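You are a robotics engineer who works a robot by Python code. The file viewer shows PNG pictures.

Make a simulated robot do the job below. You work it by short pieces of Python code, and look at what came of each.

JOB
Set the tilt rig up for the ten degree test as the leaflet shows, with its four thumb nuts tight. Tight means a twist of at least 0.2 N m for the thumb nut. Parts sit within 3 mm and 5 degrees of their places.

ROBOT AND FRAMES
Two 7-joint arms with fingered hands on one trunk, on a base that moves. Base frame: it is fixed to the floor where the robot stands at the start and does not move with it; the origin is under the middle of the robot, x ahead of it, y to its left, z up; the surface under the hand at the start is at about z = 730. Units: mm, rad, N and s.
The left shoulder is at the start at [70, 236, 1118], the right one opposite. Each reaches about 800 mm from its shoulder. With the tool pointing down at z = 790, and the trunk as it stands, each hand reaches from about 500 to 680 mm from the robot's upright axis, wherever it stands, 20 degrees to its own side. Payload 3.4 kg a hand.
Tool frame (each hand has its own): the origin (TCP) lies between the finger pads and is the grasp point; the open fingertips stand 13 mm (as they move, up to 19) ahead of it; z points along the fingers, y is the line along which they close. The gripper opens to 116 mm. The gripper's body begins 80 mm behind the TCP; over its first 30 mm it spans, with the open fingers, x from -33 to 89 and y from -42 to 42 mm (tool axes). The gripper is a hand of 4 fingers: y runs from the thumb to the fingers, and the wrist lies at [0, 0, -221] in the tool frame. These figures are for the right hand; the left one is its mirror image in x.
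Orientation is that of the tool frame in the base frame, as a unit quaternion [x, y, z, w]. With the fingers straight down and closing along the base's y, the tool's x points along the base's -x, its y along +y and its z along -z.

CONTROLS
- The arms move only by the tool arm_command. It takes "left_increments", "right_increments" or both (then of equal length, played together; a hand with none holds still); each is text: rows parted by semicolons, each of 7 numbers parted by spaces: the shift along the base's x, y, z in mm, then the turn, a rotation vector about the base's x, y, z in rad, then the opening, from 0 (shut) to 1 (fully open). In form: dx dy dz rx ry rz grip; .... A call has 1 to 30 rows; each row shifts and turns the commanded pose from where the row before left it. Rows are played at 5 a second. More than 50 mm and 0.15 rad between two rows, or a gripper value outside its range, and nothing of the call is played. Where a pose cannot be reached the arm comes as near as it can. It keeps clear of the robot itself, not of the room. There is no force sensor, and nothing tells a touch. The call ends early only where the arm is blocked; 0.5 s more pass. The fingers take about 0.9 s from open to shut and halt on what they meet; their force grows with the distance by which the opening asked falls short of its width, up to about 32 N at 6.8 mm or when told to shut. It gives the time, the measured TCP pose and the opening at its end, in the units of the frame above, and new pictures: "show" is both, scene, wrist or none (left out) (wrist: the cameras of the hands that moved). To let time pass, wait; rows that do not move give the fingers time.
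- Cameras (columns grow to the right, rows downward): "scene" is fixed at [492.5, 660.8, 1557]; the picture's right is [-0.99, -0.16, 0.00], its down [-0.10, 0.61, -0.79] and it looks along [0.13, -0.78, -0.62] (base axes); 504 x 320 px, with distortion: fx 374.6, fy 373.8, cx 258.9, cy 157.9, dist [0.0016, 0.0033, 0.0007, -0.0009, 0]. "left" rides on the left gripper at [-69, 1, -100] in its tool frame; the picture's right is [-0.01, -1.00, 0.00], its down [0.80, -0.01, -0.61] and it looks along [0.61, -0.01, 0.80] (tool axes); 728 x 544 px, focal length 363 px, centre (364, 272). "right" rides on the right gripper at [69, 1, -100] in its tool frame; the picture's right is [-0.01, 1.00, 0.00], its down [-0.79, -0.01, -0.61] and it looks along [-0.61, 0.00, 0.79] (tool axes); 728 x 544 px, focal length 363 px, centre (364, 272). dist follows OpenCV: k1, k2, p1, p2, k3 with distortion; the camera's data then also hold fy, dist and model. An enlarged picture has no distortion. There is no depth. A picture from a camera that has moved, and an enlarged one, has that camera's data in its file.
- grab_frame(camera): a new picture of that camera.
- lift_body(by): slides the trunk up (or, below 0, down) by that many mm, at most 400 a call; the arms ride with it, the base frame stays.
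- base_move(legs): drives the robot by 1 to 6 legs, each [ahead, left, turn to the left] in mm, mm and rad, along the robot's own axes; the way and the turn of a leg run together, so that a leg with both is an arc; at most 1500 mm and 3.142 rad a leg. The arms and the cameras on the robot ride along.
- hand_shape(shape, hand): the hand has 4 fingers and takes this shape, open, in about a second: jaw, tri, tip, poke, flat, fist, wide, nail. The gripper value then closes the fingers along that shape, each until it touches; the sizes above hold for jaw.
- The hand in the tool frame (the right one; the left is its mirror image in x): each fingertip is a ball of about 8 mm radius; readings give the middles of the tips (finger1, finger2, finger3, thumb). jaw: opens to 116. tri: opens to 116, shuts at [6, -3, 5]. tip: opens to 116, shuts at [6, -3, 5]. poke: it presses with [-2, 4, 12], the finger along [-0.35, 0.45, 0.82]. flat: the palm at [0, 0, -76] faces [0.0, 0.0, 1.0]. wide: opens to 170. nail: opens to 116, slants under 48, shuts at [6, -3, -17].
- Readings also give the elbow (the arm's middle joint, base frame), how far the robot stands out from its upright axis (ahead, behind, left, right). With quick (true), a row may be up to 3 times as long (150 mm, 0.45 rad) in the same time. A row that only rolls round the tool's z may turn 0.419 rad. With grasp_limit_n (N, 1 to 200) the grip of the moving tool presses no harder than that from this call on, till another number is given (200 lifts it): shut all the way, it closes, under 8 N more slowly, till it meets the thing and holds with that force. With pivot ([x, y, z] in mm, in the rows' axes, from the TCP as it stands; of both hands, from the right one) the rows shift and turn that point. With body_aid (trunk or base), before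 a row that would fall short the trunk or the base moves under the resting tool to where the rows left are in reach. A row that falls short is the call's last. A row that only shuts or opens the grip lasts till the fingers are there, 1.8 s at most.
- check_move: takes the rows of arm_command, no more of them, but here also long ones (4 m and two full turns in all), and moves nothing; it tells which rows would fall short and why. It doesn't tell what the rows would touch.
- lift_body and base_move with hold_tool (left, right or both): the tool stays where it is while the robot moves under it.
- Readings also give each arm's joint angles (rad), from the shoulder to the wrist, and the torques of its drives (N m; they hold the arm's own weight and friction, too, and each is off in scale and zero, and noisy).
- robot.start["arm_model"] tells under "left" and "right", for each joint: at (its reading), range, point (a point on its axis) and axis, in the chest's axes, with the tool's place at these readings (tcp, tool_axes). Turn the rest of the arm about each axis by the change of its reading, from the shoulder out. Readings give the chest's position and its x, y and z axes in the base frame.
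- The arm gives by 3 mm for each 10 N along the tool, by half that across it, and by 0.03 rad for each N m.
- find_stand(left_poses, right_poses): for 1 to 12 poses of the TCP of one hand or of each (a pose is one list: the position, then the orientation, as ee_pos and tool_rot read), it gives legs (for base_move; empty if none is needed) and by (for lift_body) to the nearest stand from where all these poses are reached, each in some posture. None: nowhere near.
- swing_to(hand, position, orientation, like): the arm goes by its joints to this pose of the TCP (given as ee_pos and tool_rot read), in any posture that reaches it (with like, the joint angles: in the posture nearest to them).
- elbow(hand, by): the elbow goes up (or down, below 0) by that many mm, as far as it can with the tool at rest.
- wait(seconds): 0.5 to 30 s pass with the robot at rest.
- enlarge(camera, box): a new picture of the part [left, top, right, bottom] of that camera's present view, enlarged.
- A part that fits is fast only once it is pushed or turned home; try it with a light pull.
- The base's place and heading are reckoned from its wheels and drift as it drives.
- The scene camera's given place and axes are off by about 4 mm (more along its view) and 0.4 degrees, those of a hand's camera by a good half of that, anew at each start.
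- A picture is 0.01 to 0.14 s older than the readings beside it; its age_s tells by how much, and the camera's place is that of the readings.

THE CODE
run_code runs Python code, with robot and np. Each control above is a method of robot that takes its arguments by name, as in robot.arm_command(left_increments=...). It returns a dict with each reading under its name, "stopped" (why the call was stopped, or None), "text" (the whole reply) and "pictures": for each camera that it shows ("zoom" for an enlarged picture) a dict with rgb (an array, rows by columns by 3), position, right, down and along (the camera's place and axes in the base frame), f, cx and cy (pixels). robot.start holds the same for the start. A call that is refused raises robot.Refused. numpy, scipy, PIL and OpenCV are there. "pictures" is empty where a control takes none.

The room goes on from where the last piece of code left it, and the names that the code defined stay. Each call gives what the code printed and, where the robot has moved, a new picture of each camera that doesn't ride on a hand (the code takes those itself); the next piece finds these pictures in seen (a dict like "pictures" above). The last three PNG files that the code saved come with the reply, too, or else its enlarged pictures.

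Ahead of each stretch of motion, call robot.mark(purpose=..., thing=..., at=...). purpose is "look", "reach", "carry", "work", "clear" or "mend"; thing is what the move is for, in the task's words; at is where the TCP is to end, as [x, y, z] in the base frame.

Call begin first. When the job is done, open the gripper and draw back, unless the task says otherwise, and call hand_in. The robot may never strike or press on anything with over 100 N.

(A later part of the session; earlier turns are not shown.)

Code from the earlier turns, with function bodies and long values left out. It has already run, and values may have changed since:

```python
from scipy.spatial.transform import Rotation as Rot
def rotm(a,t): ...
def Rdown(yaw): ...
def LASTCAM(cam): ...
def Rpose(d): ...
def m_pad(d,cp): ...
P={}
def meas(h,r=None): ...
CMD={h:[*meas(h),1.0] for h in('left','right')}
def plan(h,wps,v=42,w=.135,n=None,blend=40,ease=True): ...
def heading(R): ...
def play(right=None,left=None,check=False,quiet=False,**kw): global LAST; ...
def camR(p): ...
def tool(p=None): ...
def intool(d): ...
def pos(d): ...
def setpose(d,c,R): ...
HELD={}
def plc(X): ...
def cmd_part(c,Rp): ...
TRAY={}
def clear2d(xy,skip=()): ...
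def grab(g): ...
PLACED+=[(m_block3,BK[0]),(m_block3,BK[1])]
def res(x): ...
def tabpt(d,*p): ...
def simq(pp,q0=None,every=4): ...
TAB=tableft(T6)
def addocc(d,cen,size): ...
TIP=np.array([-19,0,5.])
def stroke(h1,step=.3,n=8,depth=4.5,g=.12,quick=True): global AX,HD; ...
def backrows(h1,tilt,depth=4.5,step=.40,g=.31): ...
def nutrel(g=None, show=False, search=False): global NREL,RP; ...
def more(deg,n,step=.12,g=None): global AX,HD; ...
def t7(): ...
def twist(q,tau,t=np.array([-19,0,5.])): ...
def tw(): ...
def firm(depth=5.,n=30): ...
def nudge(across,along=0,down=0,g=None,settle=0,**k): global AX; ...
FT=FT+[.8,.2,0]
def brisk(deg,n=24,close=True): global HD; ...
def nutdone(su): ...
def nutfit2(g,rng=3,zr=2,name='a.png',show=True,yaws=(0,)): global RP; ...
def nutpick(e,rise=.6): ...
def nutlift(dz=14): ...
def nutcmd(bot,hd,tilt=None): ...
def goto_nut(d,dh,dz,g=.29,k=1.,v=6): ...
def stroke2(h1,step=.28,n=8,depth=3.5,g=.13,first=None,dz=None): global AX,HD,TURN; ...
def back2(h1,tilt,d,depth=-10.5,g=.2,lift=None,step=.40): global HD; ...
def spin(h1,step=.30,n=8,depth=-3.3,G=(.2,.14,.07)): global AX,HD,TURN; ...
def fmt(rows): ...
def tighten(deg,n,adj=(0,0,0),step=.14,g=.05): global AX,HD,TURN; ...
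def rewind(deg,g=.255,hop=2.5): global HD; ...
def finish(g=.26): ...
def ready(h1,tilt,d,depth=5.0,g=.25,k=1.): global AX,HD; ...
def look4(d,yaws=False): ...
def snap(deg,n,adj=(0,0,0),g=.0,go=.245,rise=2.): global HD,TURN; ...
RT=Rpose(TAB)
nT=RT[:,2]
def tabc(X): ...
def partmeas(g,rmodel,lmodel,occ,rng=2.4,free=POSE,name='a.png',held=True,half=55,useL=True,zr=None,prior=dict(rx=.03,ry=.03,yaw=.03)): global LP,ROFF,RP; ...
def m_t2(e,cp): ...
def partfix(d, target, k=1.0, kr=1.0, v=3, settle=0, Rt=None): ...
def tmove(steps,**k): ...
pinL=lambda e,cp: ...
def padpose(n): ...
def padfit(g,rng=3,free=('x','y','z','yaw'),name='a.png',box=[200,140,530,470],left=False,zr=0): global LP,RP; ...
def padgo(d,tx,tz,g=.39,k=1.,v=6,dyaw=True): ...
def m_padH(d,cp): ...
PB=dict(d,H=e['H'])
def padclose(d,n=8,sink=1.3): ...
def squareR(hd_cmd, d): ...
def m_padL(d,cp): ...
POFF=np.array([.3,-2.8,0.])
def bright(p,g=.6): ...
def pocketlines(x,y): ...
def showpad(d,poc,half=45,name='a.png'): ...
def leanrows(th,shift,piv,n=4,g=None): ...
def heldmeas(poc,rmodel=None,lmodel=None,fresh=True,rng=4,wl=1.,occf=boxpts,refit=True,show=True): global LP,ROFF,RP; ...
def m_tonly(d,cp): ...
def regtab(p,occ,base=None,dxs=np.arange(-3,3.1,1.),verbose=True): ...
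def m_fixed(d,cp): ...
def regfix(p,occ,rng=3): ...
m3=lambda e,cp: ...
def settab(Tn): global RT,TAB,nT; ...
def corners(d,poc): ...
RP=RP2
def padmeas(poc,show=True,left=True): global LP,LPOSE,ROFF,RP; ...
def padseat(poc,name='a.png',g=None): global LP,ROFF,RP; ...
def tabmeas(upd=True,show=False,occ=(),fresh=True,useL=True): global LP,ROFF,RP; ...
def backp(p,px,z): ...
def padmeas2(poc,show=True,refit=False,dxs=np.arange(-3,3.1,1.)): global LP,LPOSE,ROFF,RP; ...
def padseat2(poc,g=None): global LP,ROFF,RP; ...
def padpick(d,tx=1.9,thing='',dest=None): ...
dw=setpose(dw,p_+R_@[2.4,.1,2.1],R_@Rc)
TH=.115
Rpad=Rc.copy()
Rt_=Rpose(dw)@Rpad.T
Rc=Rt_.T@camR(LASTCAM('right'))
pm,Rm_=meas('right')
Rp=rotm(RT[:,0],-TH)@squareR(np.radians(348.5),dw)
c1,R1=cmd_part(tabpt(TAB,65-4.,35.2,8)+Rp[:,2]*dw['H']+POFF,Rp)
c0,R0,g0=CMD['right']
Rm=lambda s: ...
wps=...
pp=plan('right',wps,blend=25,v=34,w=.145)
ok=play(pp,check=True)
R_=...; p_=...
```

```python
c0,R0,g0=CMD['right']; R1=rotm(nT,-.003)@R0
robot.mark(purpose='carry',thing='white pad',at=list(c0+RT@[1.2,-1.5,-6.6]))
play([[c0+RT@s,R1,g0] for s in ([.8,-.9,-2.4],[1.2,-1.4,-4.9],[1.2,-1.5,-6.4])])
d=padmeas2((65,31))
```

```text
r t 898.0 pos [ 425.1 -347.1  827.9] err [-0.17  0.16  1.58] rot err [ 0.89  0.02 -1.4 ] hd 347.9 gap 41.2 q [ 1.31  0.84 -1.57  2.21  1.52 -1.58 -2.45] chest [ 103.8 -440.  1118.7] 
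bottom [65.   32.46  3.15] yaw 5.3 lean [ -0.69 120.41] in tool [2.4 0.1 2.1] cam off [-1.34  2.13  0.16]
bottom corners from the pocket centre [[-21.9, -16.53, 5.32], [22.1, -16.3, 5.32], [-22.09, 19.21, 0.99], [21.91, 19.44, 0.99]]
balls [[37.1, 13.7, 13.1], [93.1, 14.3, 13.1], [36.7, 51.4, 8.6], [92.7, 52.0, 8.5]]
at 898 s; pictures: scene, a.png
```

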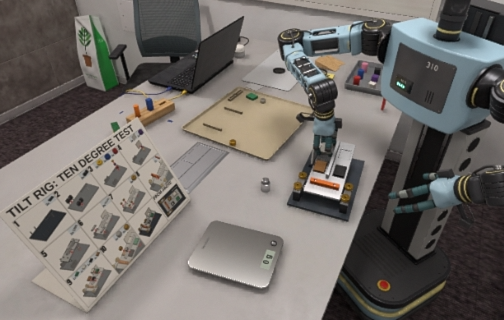

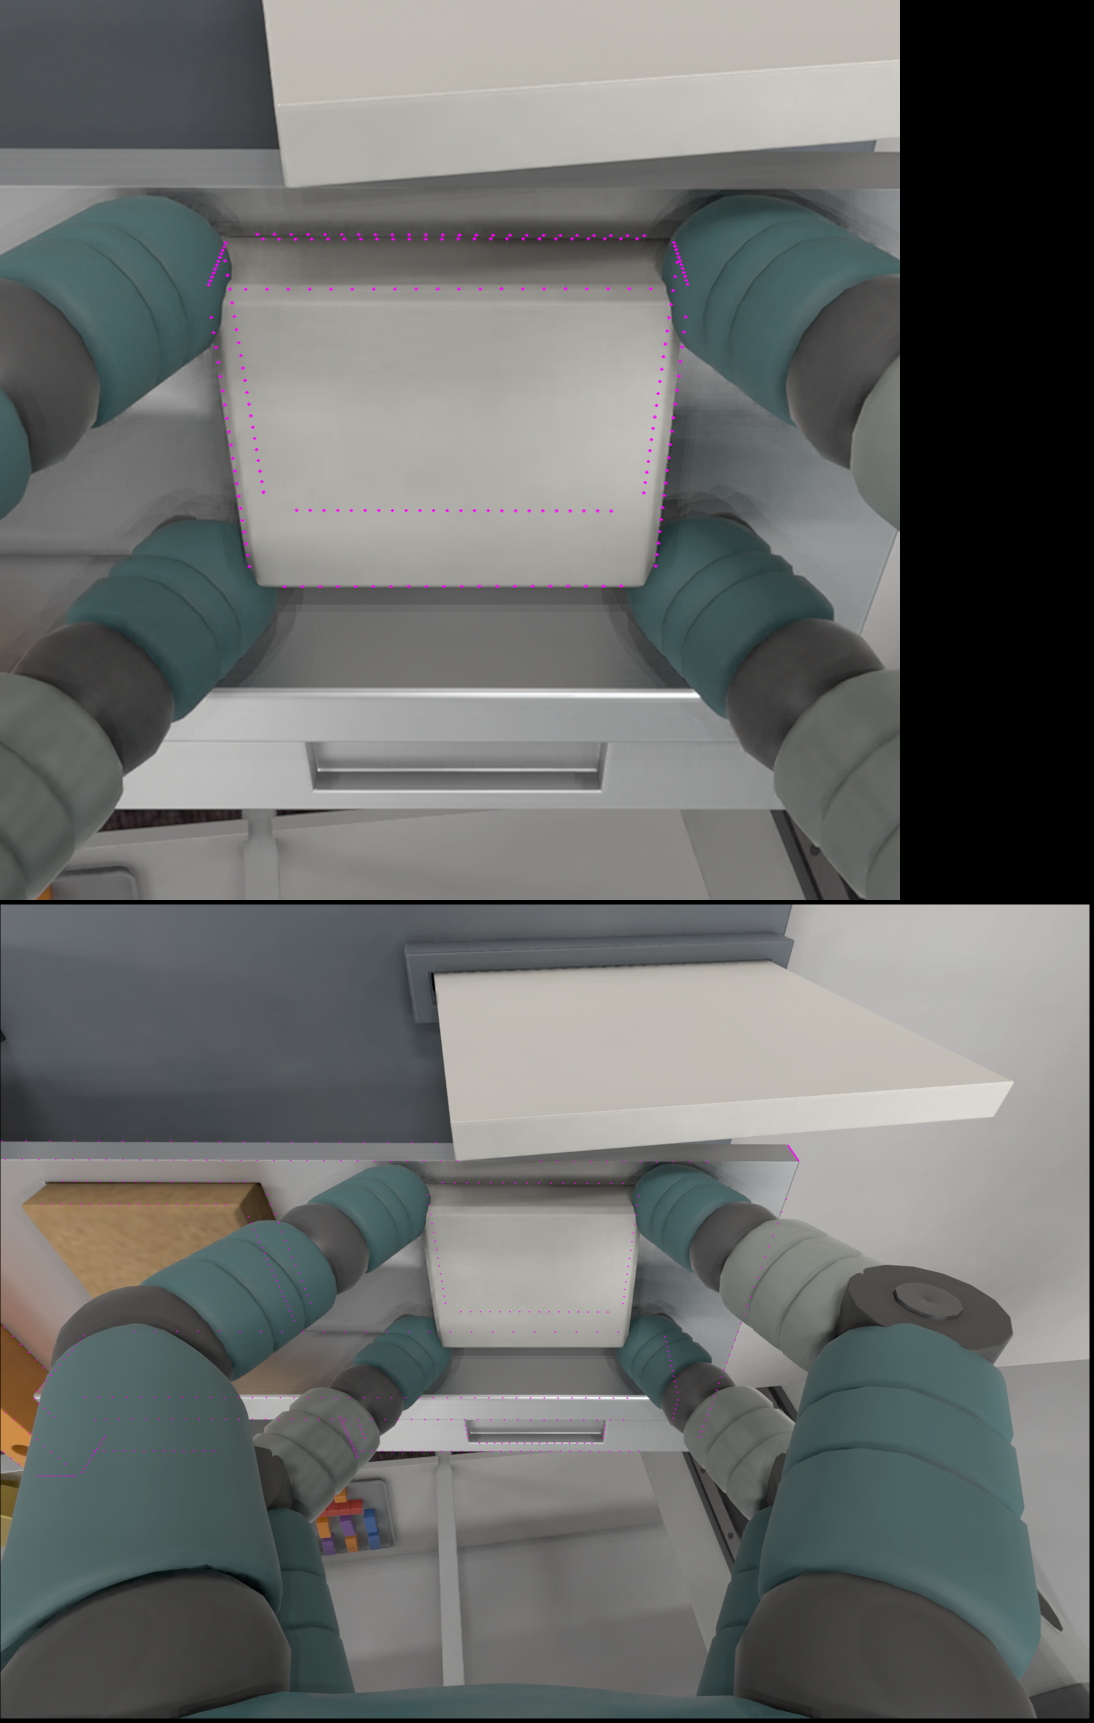

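```python
robot.mark(purpose='carry',thing='white pad',at=list(CMD['right'][0]+RT@[0,-1.9,.2]))
tmove([(0,-1.1,.2),(0,-1.9,.2)])
d=padmeas2((65,31))
```

```text
r t 898.7 pos [ 423.3 -347.8  827.1] err [-0.12 -0.94  0.59] rot err [ 0.69 -1.95 -1.24] hd 347.9 gap 41.2 q [ 1.31  0.83 -1.57  2.21  1.52 -1.58 -2.44] chest [ 104.  -440.  1118.6] 
bottom [65.03 31.19  3.23] yaw 3.5 lean [  0.3  116.94] in tool [2.4 0.1 2.1] cam off [-2.06  1.88  1.73]
bottom corners from the pocket centre [[-21.9, -17.76, 5.35], [22.1, -17.61, 5.31], [-22.03, 17.99, 1.14], [21.97, 18.14, 1.1]]
balls [[37.1, 12.5, 13.2], [93.1, 13.0, 13.1], [36.8, 50.2, 8.7], [92.8, 50.7, 8.7]]
at 899 s; pictures: scene, a.png
```

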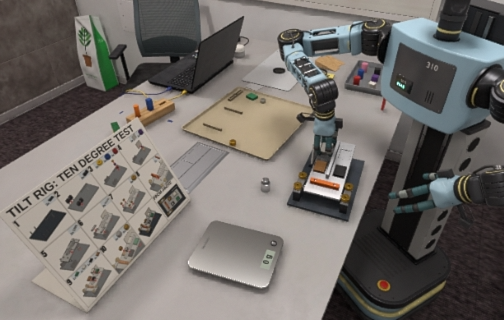

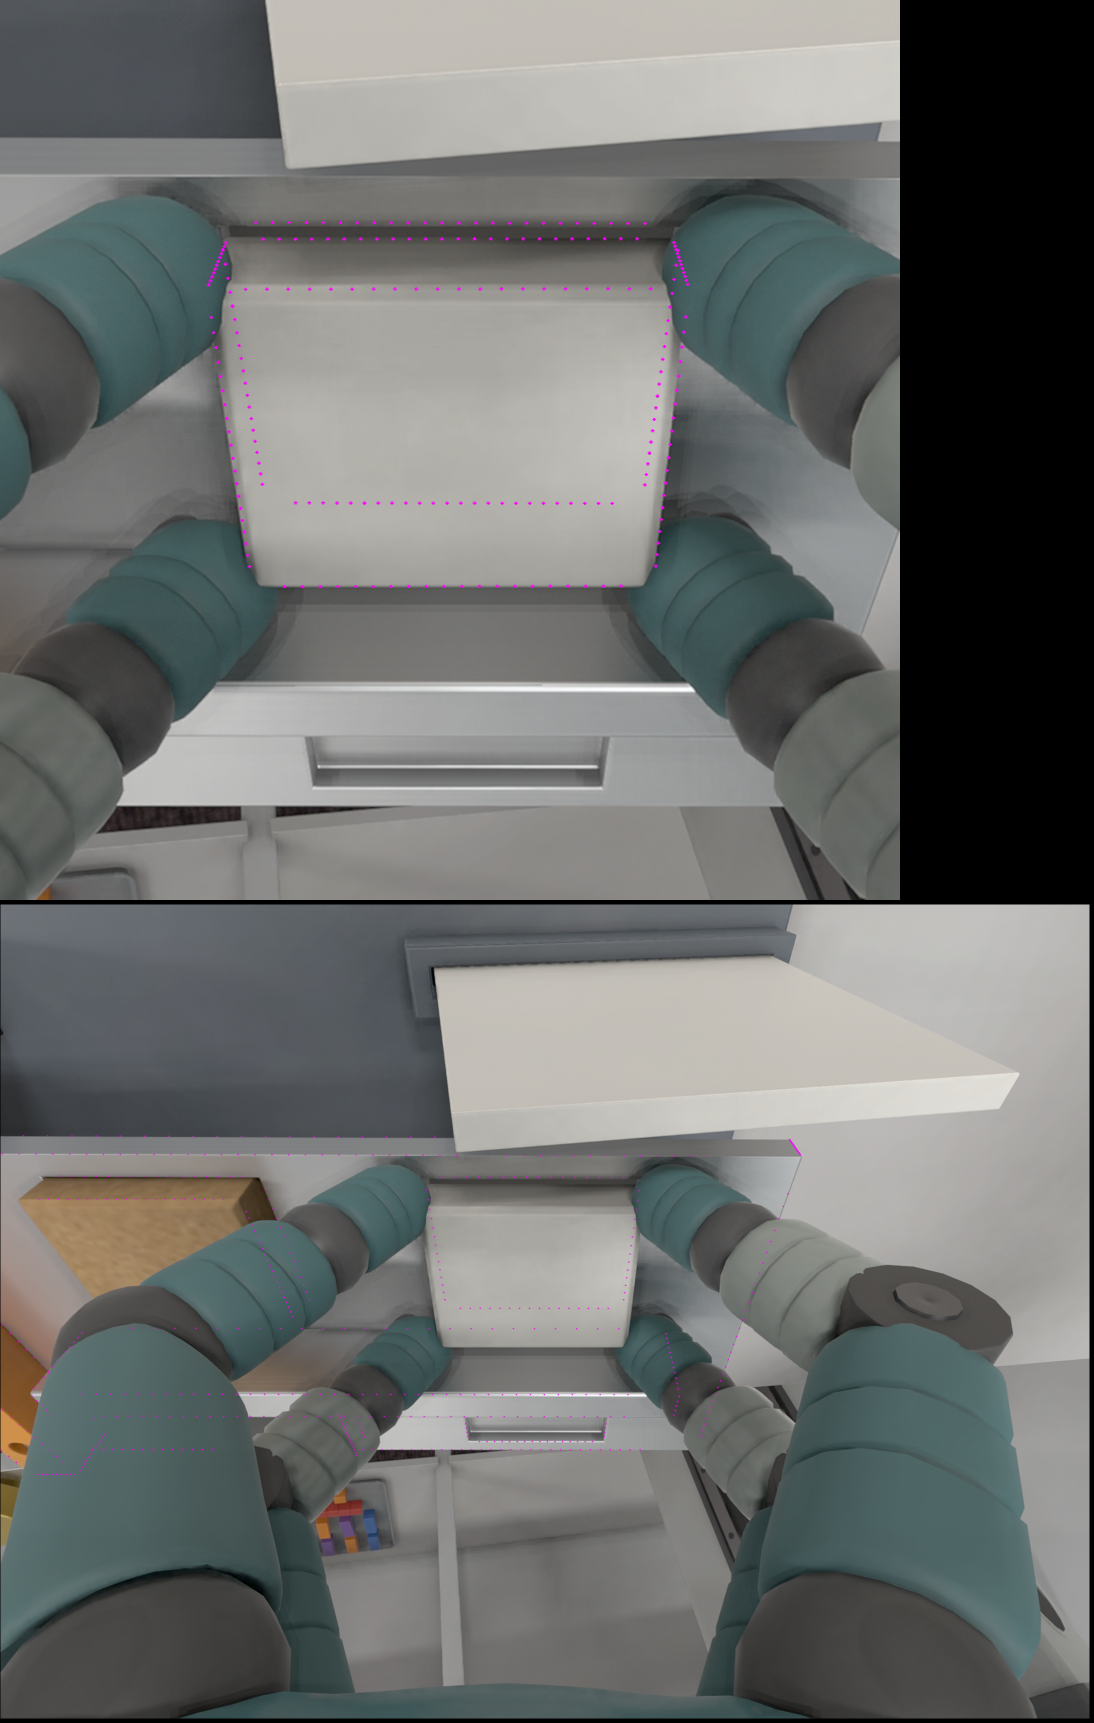

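```python
robot.mark(purpose='clear',thing='white pad',at=list(CMD['right'][0]+RT@[0,1,1]))
tmove([(.1,-.1,-.6,.33),(.1,-.1,-.7,.39),(.1,0,-.3,.44),(.1,.8,1.,.48)])
d=padseat2((65,31))
```

```text
r t 900.7 pos [ 424.  -347.2  826.7] err [-0.21 -0.26 -0.82] rot err [ 0.89  0.02 -1.4 ] hd 347.9 gap 55.0 q [ 1.32  0.83 -1.57  2.21  1.52 -1.58 -2.45] chest [ 103.9 -440.  1118.5] 
{'x': 423.31, 'y': -347.27, 'yaw': -1.7657} n 77 in 42 med 0.058
top [64.08 31.73  8.06] yaw 1.9 cam off [-2.39  2.26  0.5 ]
at 901 s; pictures: scene, a.png
```

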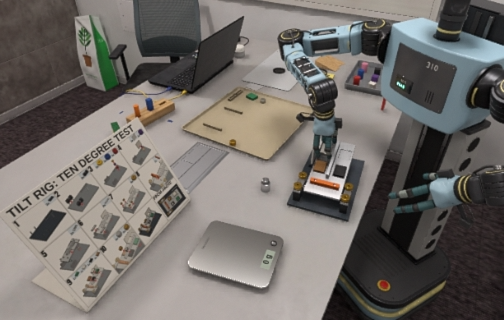

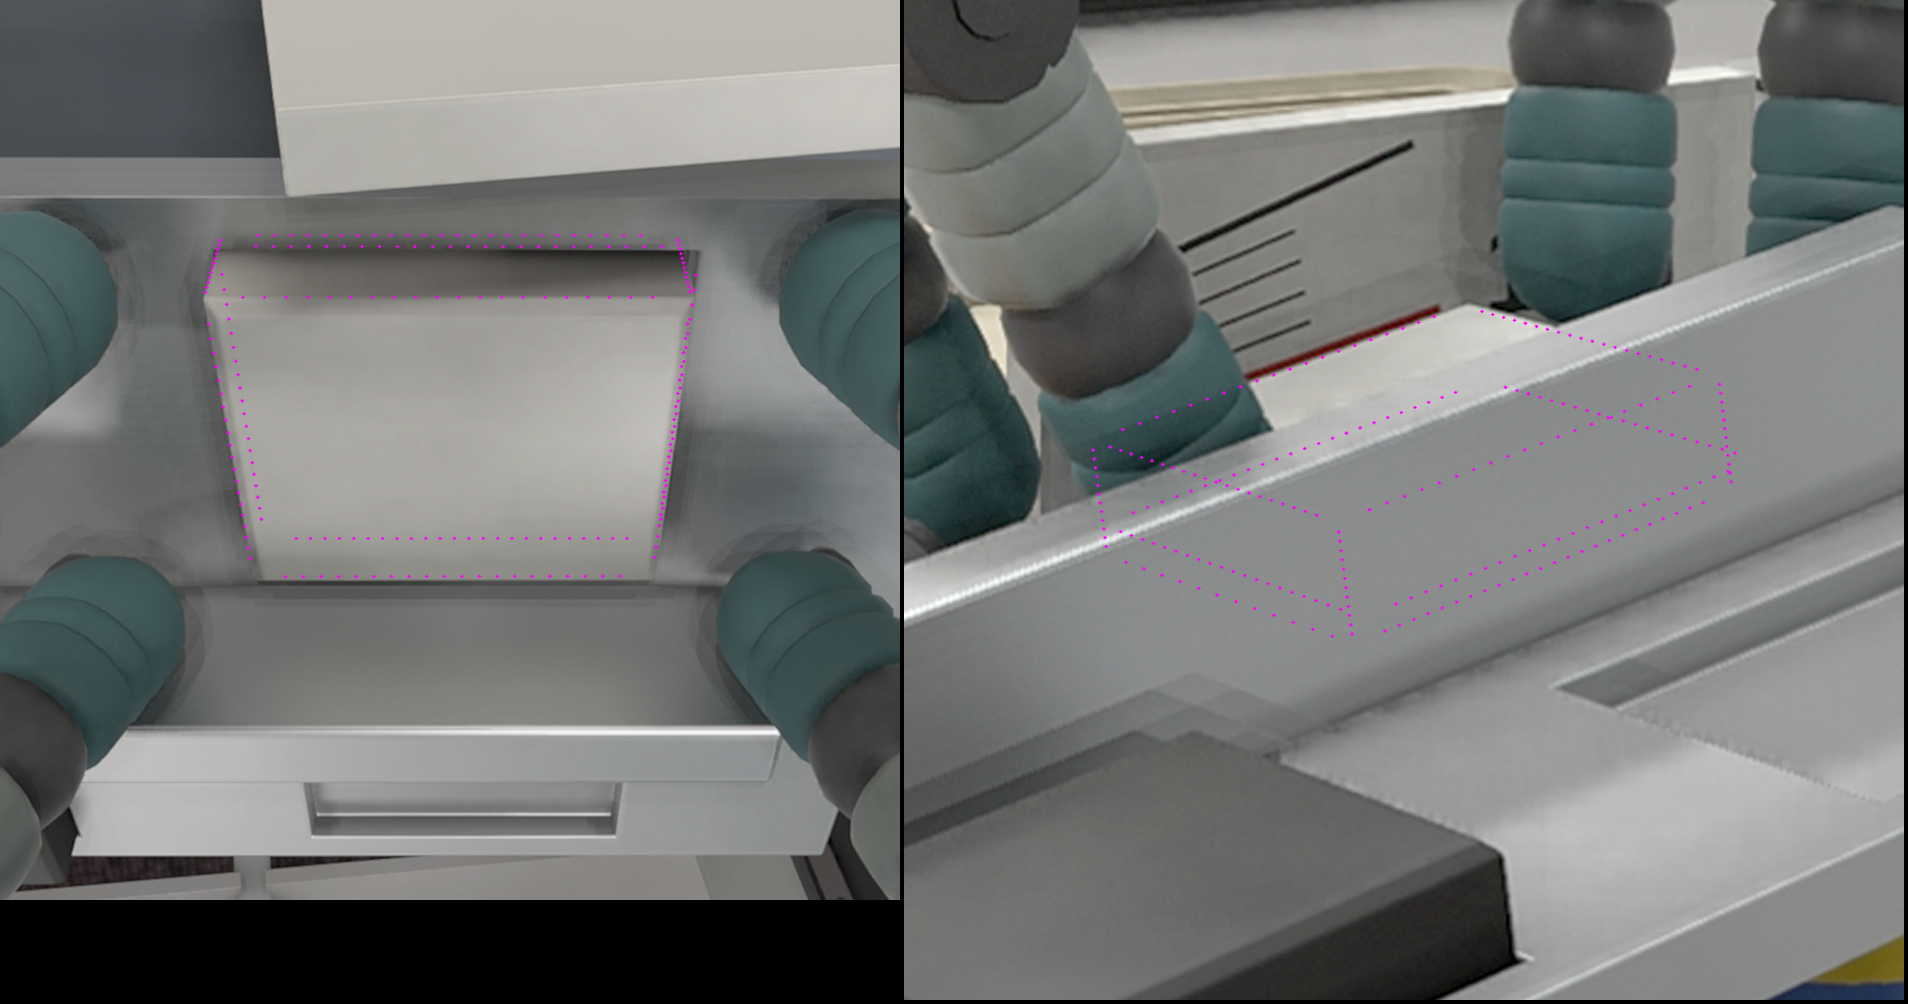

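```python
WHT=setpose(HELD['d'],tabpt(TAB,64.4,31.4,7.9),RT); PLACED.append((m_pad,WHT)); addocc(WHT,(0,0,-4.4),(44,36,11)); TRAY.pop('white')
pg=padpose('green'); hd=(pg['yaw']+np.pi/2)%np.pi+np.pi; Rg_=Rdown(hd); print(np.degrees(hd))
for s in (1,-1):
    for t in (1,-1): print(s,t,clear2d(tabpt(pg,s*35,t*19,0),skip=('green',)))
c0,R0,g0=CMD['right']; hov=pos(pg)+Rg_@[-1.9,-.3,0]+[0,0,22]
Rm=lambda s:Rot.from_rotvec(Rot.from_matrix(Rg_@R0.T).as_rotvec()*s).as_matrix()@R0
wps=[(c0+RT@[0,1.5,16],R0,.48),(c0+RT@[0,3,50],Rm(.02),.48),(np.array([540,-440,876.]),Rm(.3),.47),(hov+[-15,20,55],Rm(.95),.45),(hov+[0,0,15],Rg_,.45),(hov,Rg_,.45)]
pp=plan('right',wps,blend=30,w=.145,v=45); ok=play(pp,check=True); simq(pp,every=4)
for p_,R_,g_ in pp: print(plc(p_).round(0),'%.0f'%heading(R_),end=' ')
```

```text
234.84665772634474
1 1 (np.float64(18.06326333807004), 'steel')
1 -1 (np.float64(25.432787702223507), 'steel')
-1 1 (np.float64(15.594613772346069), 'wall')
-1 -1 (np.float64(52.231318289687216), 'wall')
17 rows: every row is in reach
right 
0 [ 426. -344.  847.] hd 348 [ 1.35  0.84 -1.53  2.21  1.57 -1.61 -2.45] 0.000
4 [ 525. -427.  876.] hd 318 [ 1.39  1.31 -1.46  2.24  1.64 -1.62 -2.37] 0.000
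8 [ 619. -568.  855.] hd 286 [ 1.33  1.76 -1.5   2.09  1.61 -1.48 -2.41] 0.000
12 [ 710. -716.  832.] hd 254 [ 1.31  1.85 -1.59  1.61  1.66 -1.34 -2.43] 0.000
16 [ 764. -798.  767.] hd 235 [ 1.25  1.64 -1.78  1.08  1.86 -1.13 -2.47] 0.000
[155.  33. 105.] 348 [158.  48. 133.] 342 [177.  81. 134.] 334 [196. 113. 134.] 326 [216. 146. 134.] 318 [241. 177. 131.] 310 [273. 207. 125.] 302 [304. 237. 119.] 294 [336. 267. 113.] 286 [368. 296. 107.] 278 [399. 326. 101.] 270 [431. 356.  95.] 262 [462. 385.  89.] 254 [494. 415.  83.] 246 [521. 442.  64.] 238 [531. 453.  39.] 235 [532. 454.  24.] 235
at 901 s; pictures: scene
```

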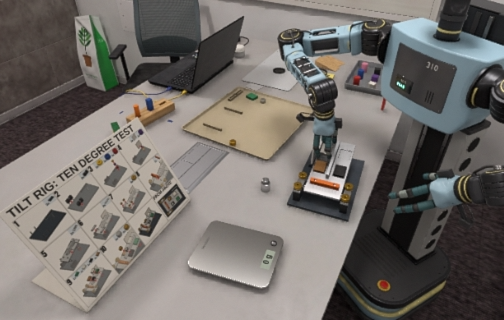

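```python
wps=[(c0+RT@[0,1.5,16],R0,.48),(c0+RT@[0,2,60],R0,.48),(np.array([540,-440,884.]),Rm(.3),.47),(hov+[-15,20,55],Rm(.95),.45),(hov+[0,0,15],Rg_,.45),(hov,Rg_,.45)]
pp=plan('right',wps,blend=15,w=.145,v=42); ok=play(pp,check=True)
for p_,R_,g_ in pp[:5]: print(plc(p_).round(0),'%.0f'%heading(R_),end=' ')
assert ok and all(plc(p_)[2]>135 for p_,_,_ in pp[:6] if 42<plc(p_)[1]<120)
robot.mark(purpose='reach',thing='green pad',at=list(hov)); play(pp)
g=dict(PB,x=pg['x'],y=pg['y'],yaw=pg['yaw'],z=744.3)
dg=padfit(g,rng=5,zr=2.4,box=[150,100,600,480])
```

```text
18 rows: every row is in reach
right 
[155.  33. 104.] 348 [151.  37. 141.] 347 [169.  68. 144.] 339 [188. 100. 143.] 331 [207. 132. 142.] 322 r t 905.8 pos [ 762.6 -795.7  766.5] err [-0.92  1.82 -0.1 ] rot err [-1.84  3.55 -4.03] hd 234.6 gap 52.5 q [ 1.18  1.66 -1.69  1.12  1.84 -1.13 -2.44] chest [ 104.9 -443.3 1117.5] 
{'x': 763.24, 'y': -801.64, 'z': 745.57, 'yaw': 2.5566} n 80 in 76 med 0.037
in tool [ 4.12 -2.36 22.16] yaw off 34.3 mrad [[19.0, 34.2, 4.9], [-18.5, 35.2, 4.5], [-19.3, -33.5, 4.8], [18.4, -34.8, 5.3]]
at 906 s; pictures: scene, a.png
```

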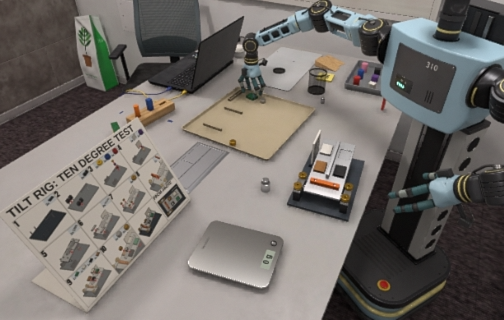

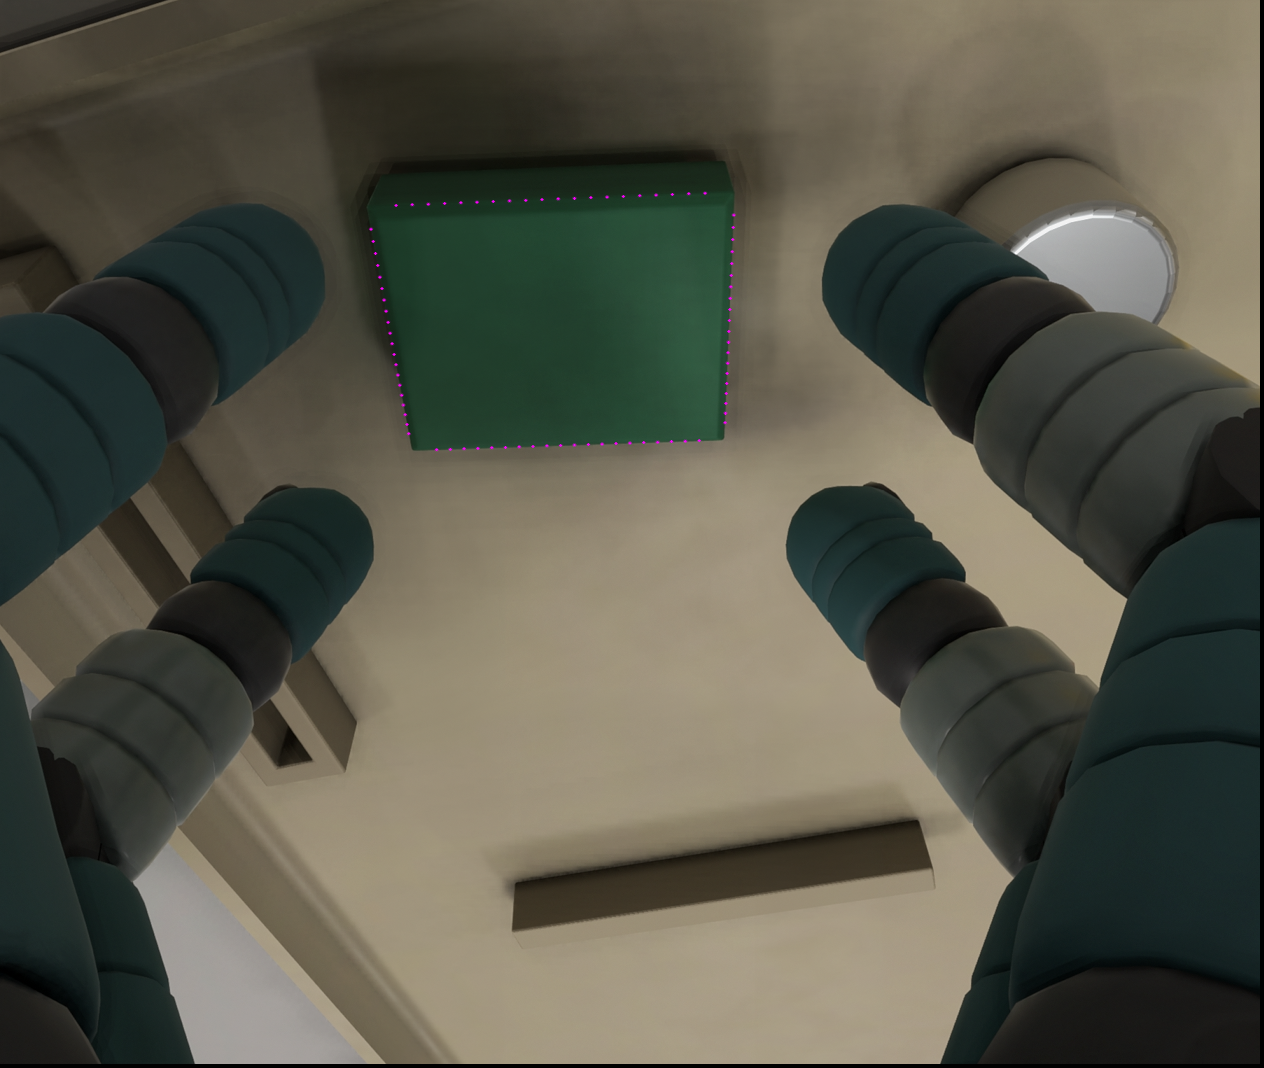

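```python
p_,R_=tool()
for nm,px,z in [('holder top',(150,487),745),('holder top',(345,770),745),('holder foot',(185,450),734.5),('holder foot',(356,722),734.5),('wall top',(0,55),746),('wall top',(165,0),746),('steel left foot',(955,215),734.7),('steel right top',(1178,262),747)]:
    print(nm,R_.T@(backp(RP,np.array(px)/.7,z)-pos(dg)))
print(P['steel'],P['brass']); print(FT,TIP)
```

```text
holder top [-25.15 -59.91   0.47]
holder top [-90.46 -41.86   0.31]
holder foot [-26.05 -58.45  10.96]
holder foot [-89.73 -41.71  10.82]
wall top [ 34.5  -59.67  -0.38]
wall top [ 39.89 -40.35  -0.35]
steel left foot [10.96 51.97 10.94]
steel right top [ 9.86 75.98 -1.35]
{'x': 707.4246613221815, 'y': -768.3425948273447, 'z': np.float64(746.0021748406465), 'r': 11.384555908696758, 'rx': 0, 'ry': 0, 'yaw': 0} {'x': 765.3460185165882, 'y': -433.5315217635892, 'z': np.float64(747.0612462014308), 'r': 11.639882050229476, 'rx': 0, 'ry': 0, 'yaw': 0}
[-17.1   0.3   5.3] [-19.   0.   5.]
at 906 s; pictures: none, as the robot has not moved
```

```python
RPG=RP
robot.mark(purpose='reach',thing='green pad',at=list(pos(dg)+[0,0,3]))
padgo(dg,1.7,12.,g=.45,k=.85)
dg=padfit(dg,rng=2.4,zr=1.6,box=[150,100,600,480])
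```

```text
r t 906.9 pos [ 765.4 -801.2  757.6] err [ 1.26 -0.74  1.16] rot err [-1.76 -0.95 -6.12] hd 236.5 gap 52.5 q [ 1.16  1.64 -1.72  1.08  1.88 -1.1  -2.5 ] chest [ 104.9 -443.3 1117.5] 
{'x': 762.11, 'y': -802.11, 'z': 743.98, 'yaw': 2.5576} n 78 in 68 med 0.031
in tool [ 1.67  1.72 12.49] yaw off 2.1 mrad [[19.0, 34.2, 4.9], [-18.5, 35.2, 4.5], [-19.3, -33.5, 4.8], [18.4, -34.8, 5.3]]
at 907 s; pictures: scene, a.png
```

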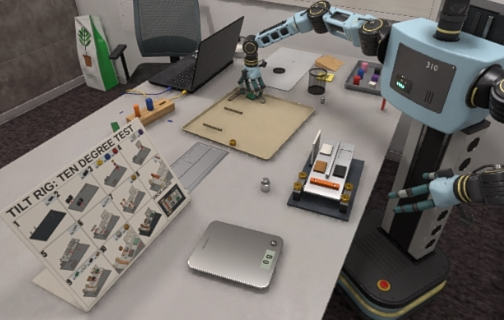

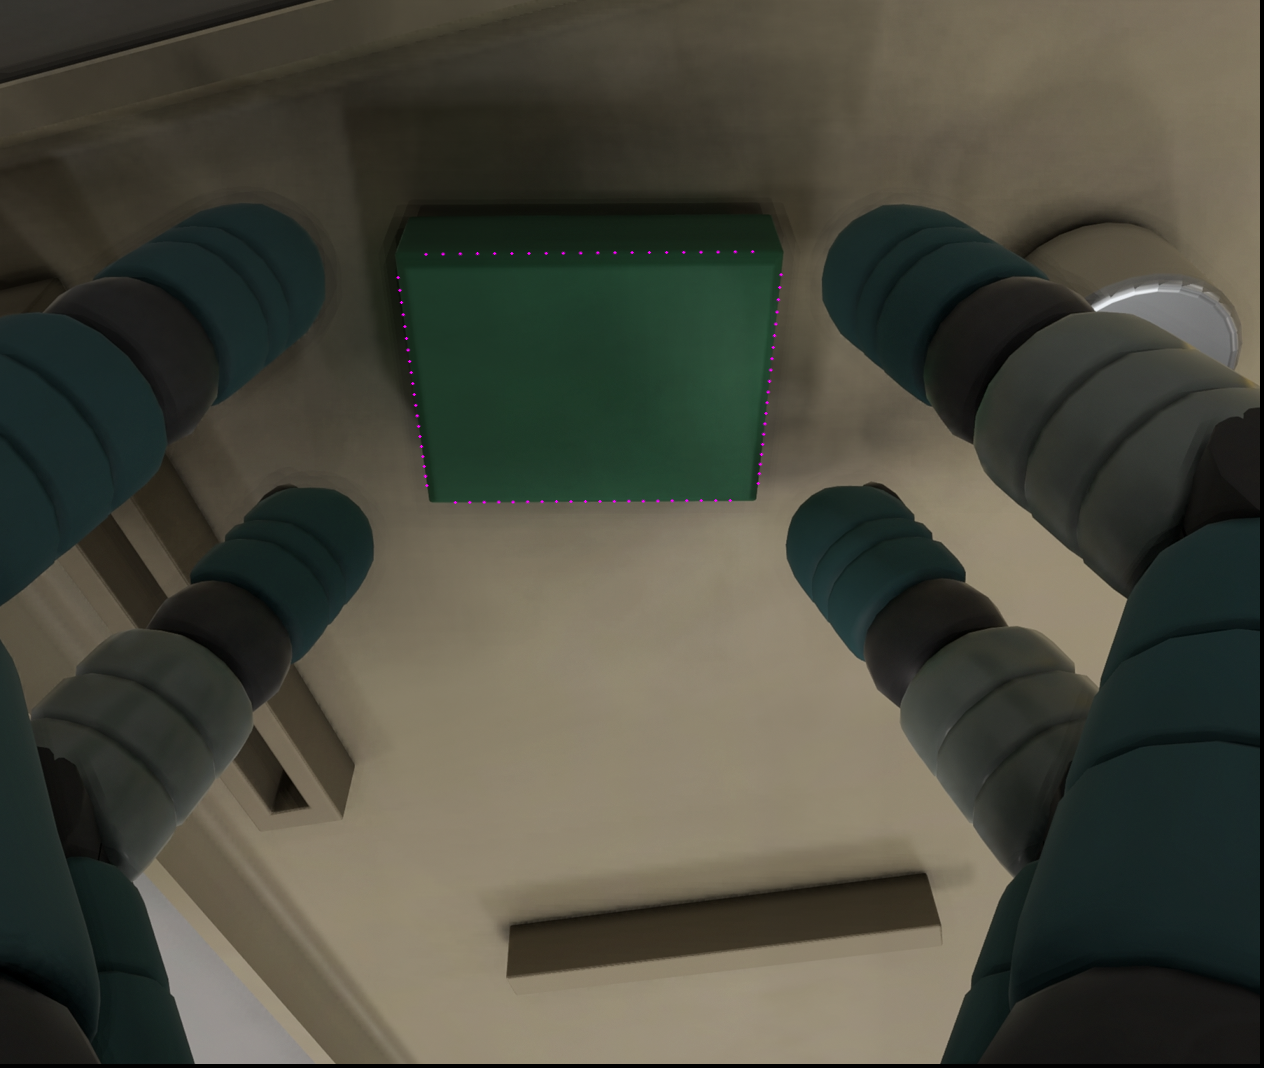

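```python
dg=padpick(dg,1.6,'green pad')
```

```text
r t 908.8 pos [ 762.4 -799.6  747.5] err [-0.35  0.03  1.85] rot err [-1.76 -0.95 -8.21] hd 236.5 gap 39.6 q [ 1.14  1.63 -1.74  1.08  1.9  -1.06 -2.5 ] chest [ 105.  -443.2 1117.5] 
[[18.9, 27.9, 5.7], [-18.6, 27.6, 4.8], [-18.9, -27.3, 4.6], [18.8, -28.1, 4.0]]
{'x': 762.31, 'y': -803.09, 'z': 745.31, 'yaw': 2.5475} n 40 in 40 med 0.041
in tool [2.82 0.1  1.81] yaw off -8.6 mrad [[18.9, 27.9, 5.7], [-18.6, 27.6, 4.8], [-18.9, -27.3, 4.6], [18.8, -28.1, 4.0]]
at 909 s; pictures: scene, a.png
```

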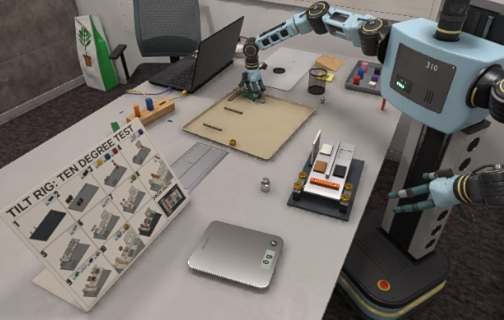

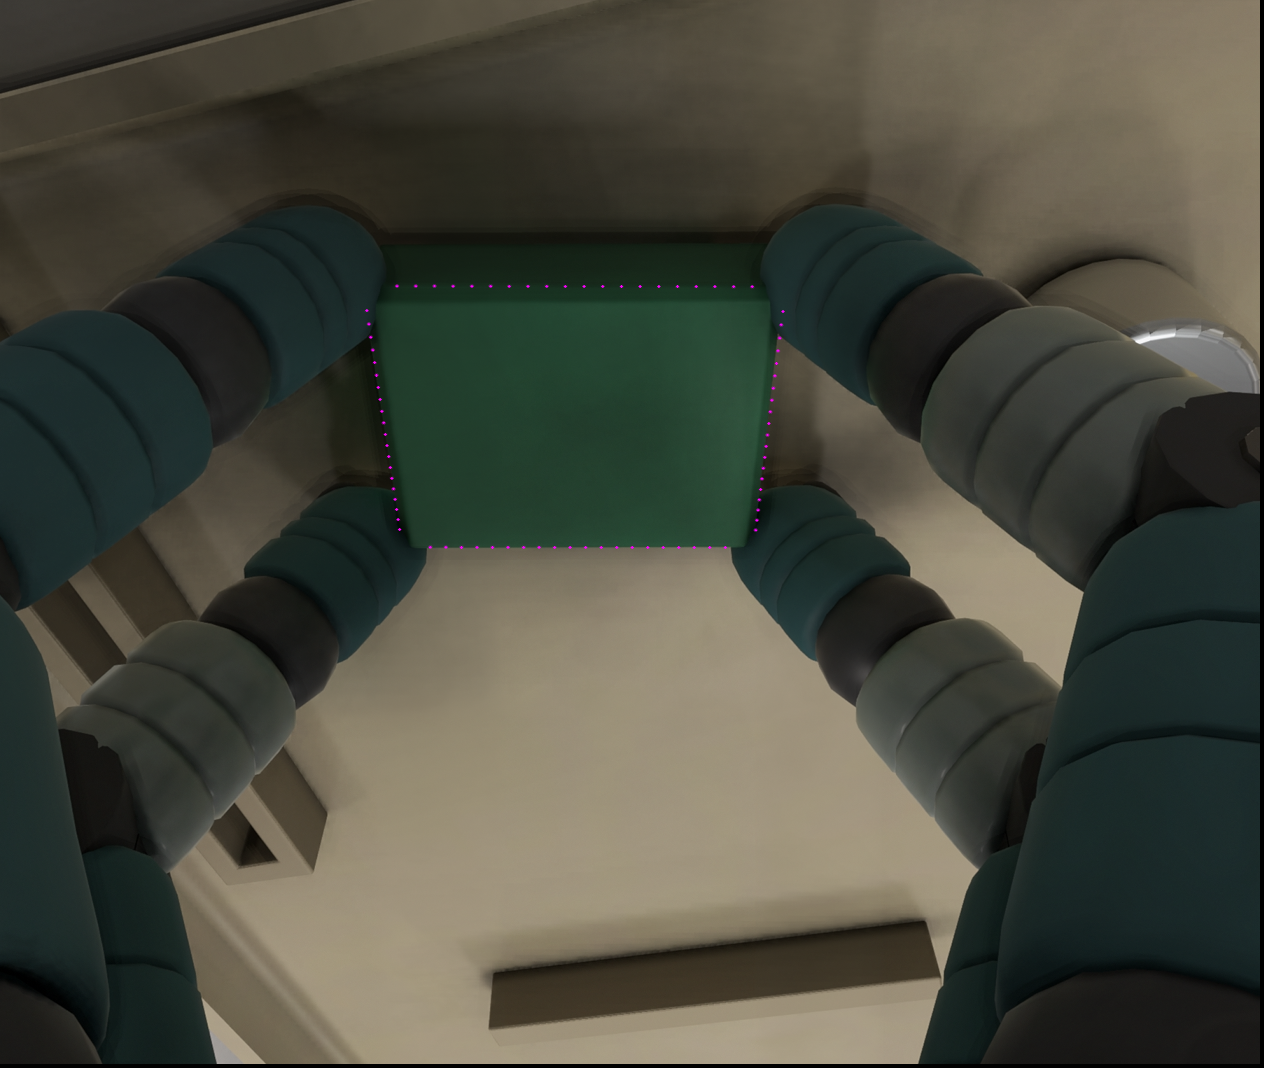

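```python
p_,R_=tool(); Rq=R_.T@Rpose(dg); Rpad=Rot.from_matrix(np.array([[Rq[0,0],Rq[0,1],0],[Rq[1,0],Rq[1,1],0],[0,0,-1.]])).as_matrix()
dg=setpose(dg,p_+R_@[2.75,.1,1.9],R_@Rpad); grab(dg); HELD['Rc']=Rpad
TH=.15
Rp=rotm(RT[:,0],TH)@squareR(np.radians(168.5),dg)
c1,R1=cmd_part(tabpt(TAB,65+1.2,-34.5,8.5)+Rp[:,2]*dg['H']+POFF,Rp); c0,R0,g0=CMD['right']
Rm=lambda s:Rot.from_rotvec(Rot.from_matrix(R1@R0.T).as_rotvec()*s).as_matrix()@R0
wps=[(c0+[0,0,14],R0,g0),(c0+[-10,14,55],Rm(.03),g0),(np.array([570,-430,878.]),Rm(.6),g0),(np.array([460,-335,880.]),Rm(.85),g0),(c1+nT*46+RT@[0,-3,0],Rm(1),g0),(c1+nT*15+RT@[0,-1,0],R1,g0),(c1,R1,g0)]
pp=plan('right',wps,blend=22,v=38,w=.145); ok=play(pp,check=True); simq(pp,every=3)
for p_,R_,g_ in pp: print(plc(p_).round(0),'%.0f'%heading(R_),end=' ')
print(tabc(c1))
```

```text
22 rows: every row is in reach
right 
0 [ 762. -798.  762.] hd 237 [ 1.16  1.65 -1.71  1.1   1.87 -1.11 -2.49] 0.000
3 [ 722. -726.  814.] hd 229 [ 1.21  1.85 -1.56  1.61  1.63 -1.21 -1.97] 0.000
6 [ 673. -630.  835.] hd 218 [ 1.21  1.86 -1.48  1.99  1.49 -1.29 -1.39] 0.000
9 [ 623. -534.  855.] hd 208 [ 1.24  1.68 -1.4   2.22  1.41 -1.46 -0.81] 0.000
12 [ 573. -438.  876.] hd 198 [ 1.28  1.32 -1.35  2.27  1.39 -1.68 -0.26] 0.000
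15 [ 493. -364.  879.] hd 186 [ 1.3   0.91 -1.37  2.27  1.4  -1.84  0.35] 0.000
18 [ 392. -331.  879.] hd 174 [ 1.29  0.54 -1.42  2.27  1.45 -1.94  0.93] 0.000
21 [ 359. -337.  834.] hd 171 [ 1.21  0.47 -1.54  2.27  1.32 -1.88  1.08] 0.000
[533. 452.  20.] 237 [523. 442.  50.] 235 [498. 421.  64.] 232 [470. 399.  71.] 229 [442. 376.  78.] 225 [414. 354.  85.] 222 [386. 331.  92.] 218 [358. 309.  99.] 215 [330. 286. 106.] 212 [302. 264. 113.] 208 [274. 242. 120.] 205 [245. 219. 127.] 202 [218. 196. 134.] 198 [197. 166. 136.] 194 [179. 134. 137.] 190 [161. 102. 137.] 186 [144.  70. 138.] 182 [144.  34. 137.] 178 [149.  -3. 137.] 174 [155. -35. 127.] 171 [159. -35. 103.] 171 [161. -34.  91.] 171 [ 68.9  -32.85  21.09]
at 909 s; pictures: scene
```

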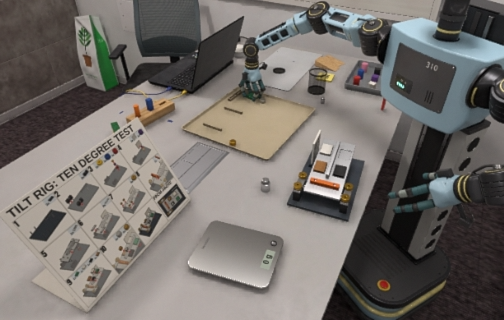

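```python
robot.mark(purpose='carry',thing='green pad',at=list(c1)); play(pp)
ROFF=np.array([0,0,1.]); d=padmeas2((65,-31),dxs=np.arange(-4,4.1,1.))
```

```text
r t 913.8 pos [ 358.6 -334.4  835.4] err [-0.89  2.71  1.68] rot err [-3.17 -6.26  0.01] hd 171.2 gap 39.6 q [ 1.51  0.44 -1.76  2.28  1.49 -1.66  1.14] chest [ 104.1 -441.4 1115.7] 
bottom [ 66.93 -34.45  11.19] yaw 8.0 lean [  -4.52 -152.26] in tool [2.75 0.1  1.9 ] cam off [0.19 0.48 0.58]
bottom corners from the pocket centre [[-19.91, -21.41, 8.32], [24.09, -21.06, 8.58], [-20.23, 14.17, 13.8], [23.77, 14.52, 14.06]]
balls [[94.6, -15.5, 21.8], [38.7, -16.4, 21.4], [95.3, -53.1, 16.0], [39.3, -54.0, 15.6]]
at 914 s; pictures: scene, a.png
```

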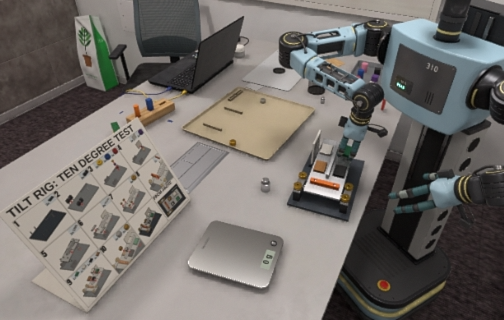

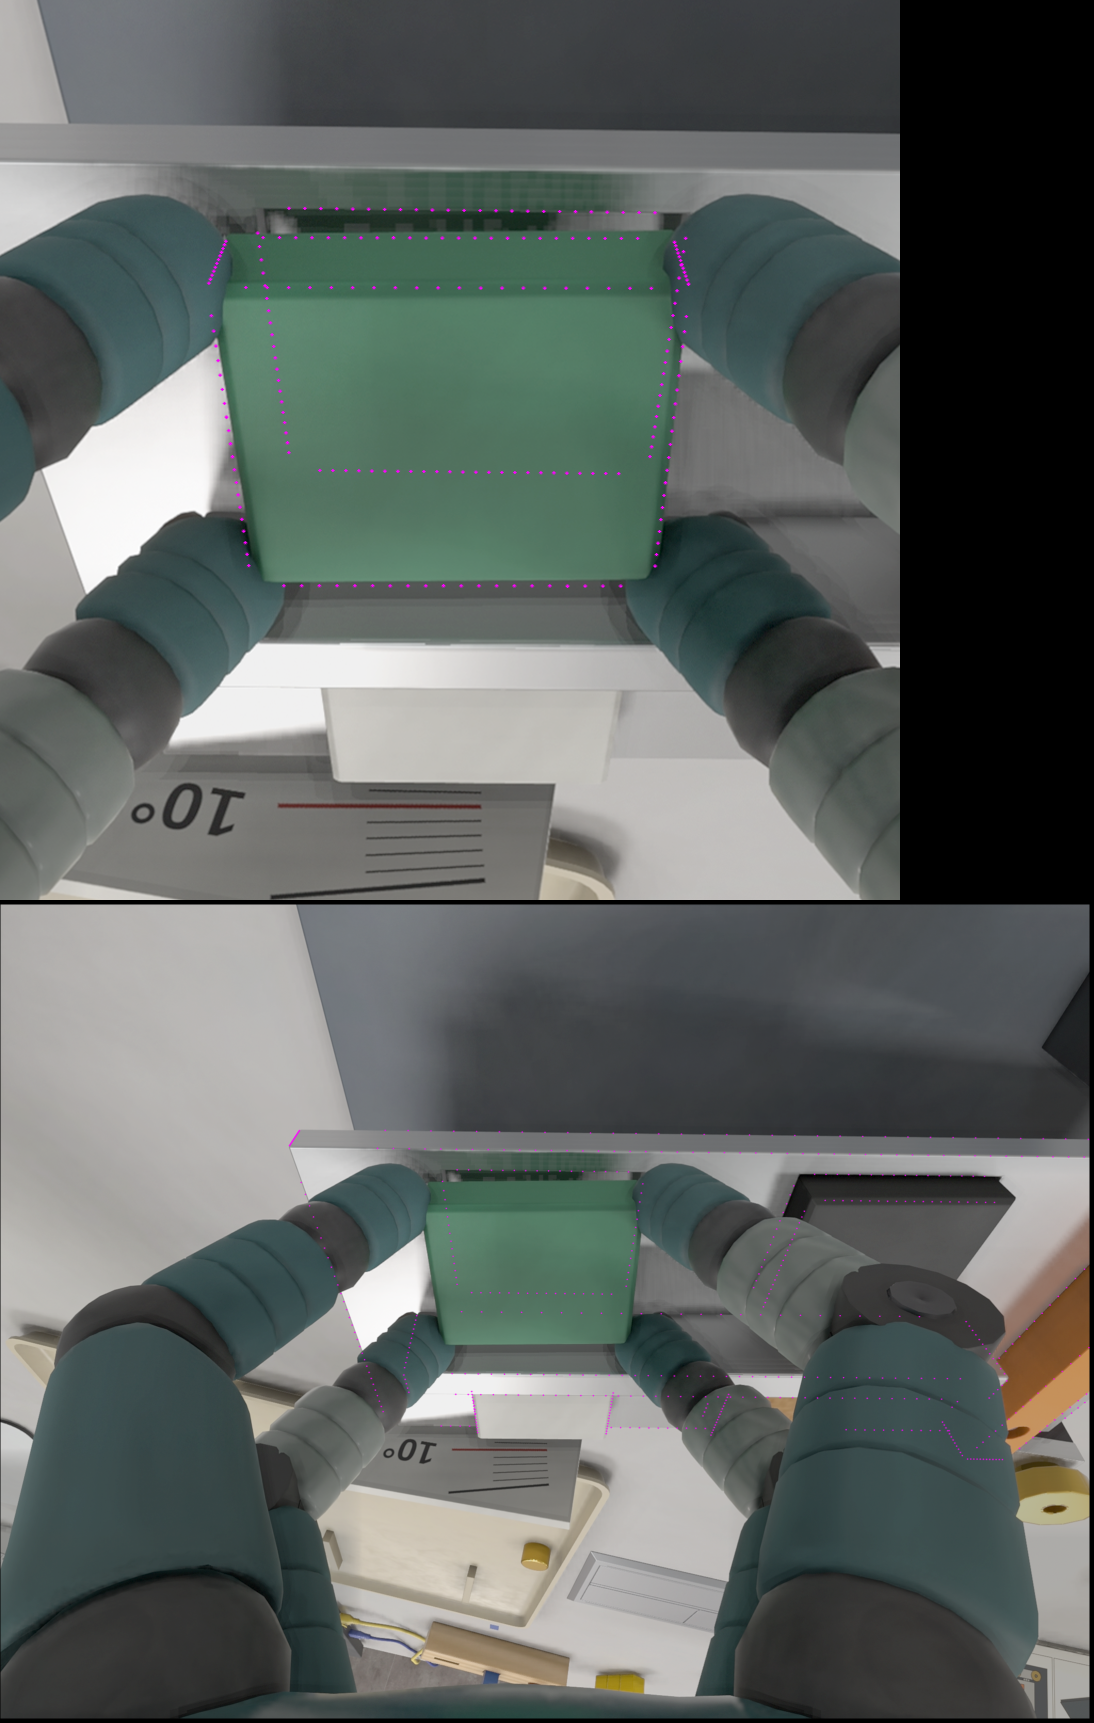

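```python
HELD['t']=np.array([2.85,.35,2.5]); d=padmeas2((65,-31),refit=True); print(HELD['Rc'])
```

```text
bottom [ 66.71 -34.72  10.6 ] yaw 16.1 lean [  -3.42 -154.17] in tool [3.17 0.41 2.33] cam off [0.15 0.26 0.47]
bottom corners from the pocket centre [[-19.98, -21.86, 7.69], [24.01, -21.15, 7.96], [-20.59, 13.7, 13.24], [23.4, 14.41, 13.5]]
balls [[94.7, -15.4, 21.7], [38.7, -16.4, 21.3], [95.4, -53.0, 15.9], [39.4, -53.9, 15.5]]
[[-0.  1.  0.]
 [ 1.  0. -0.]
 [-0.  0. -1.]]
at 914 s; pictures: a.png
```

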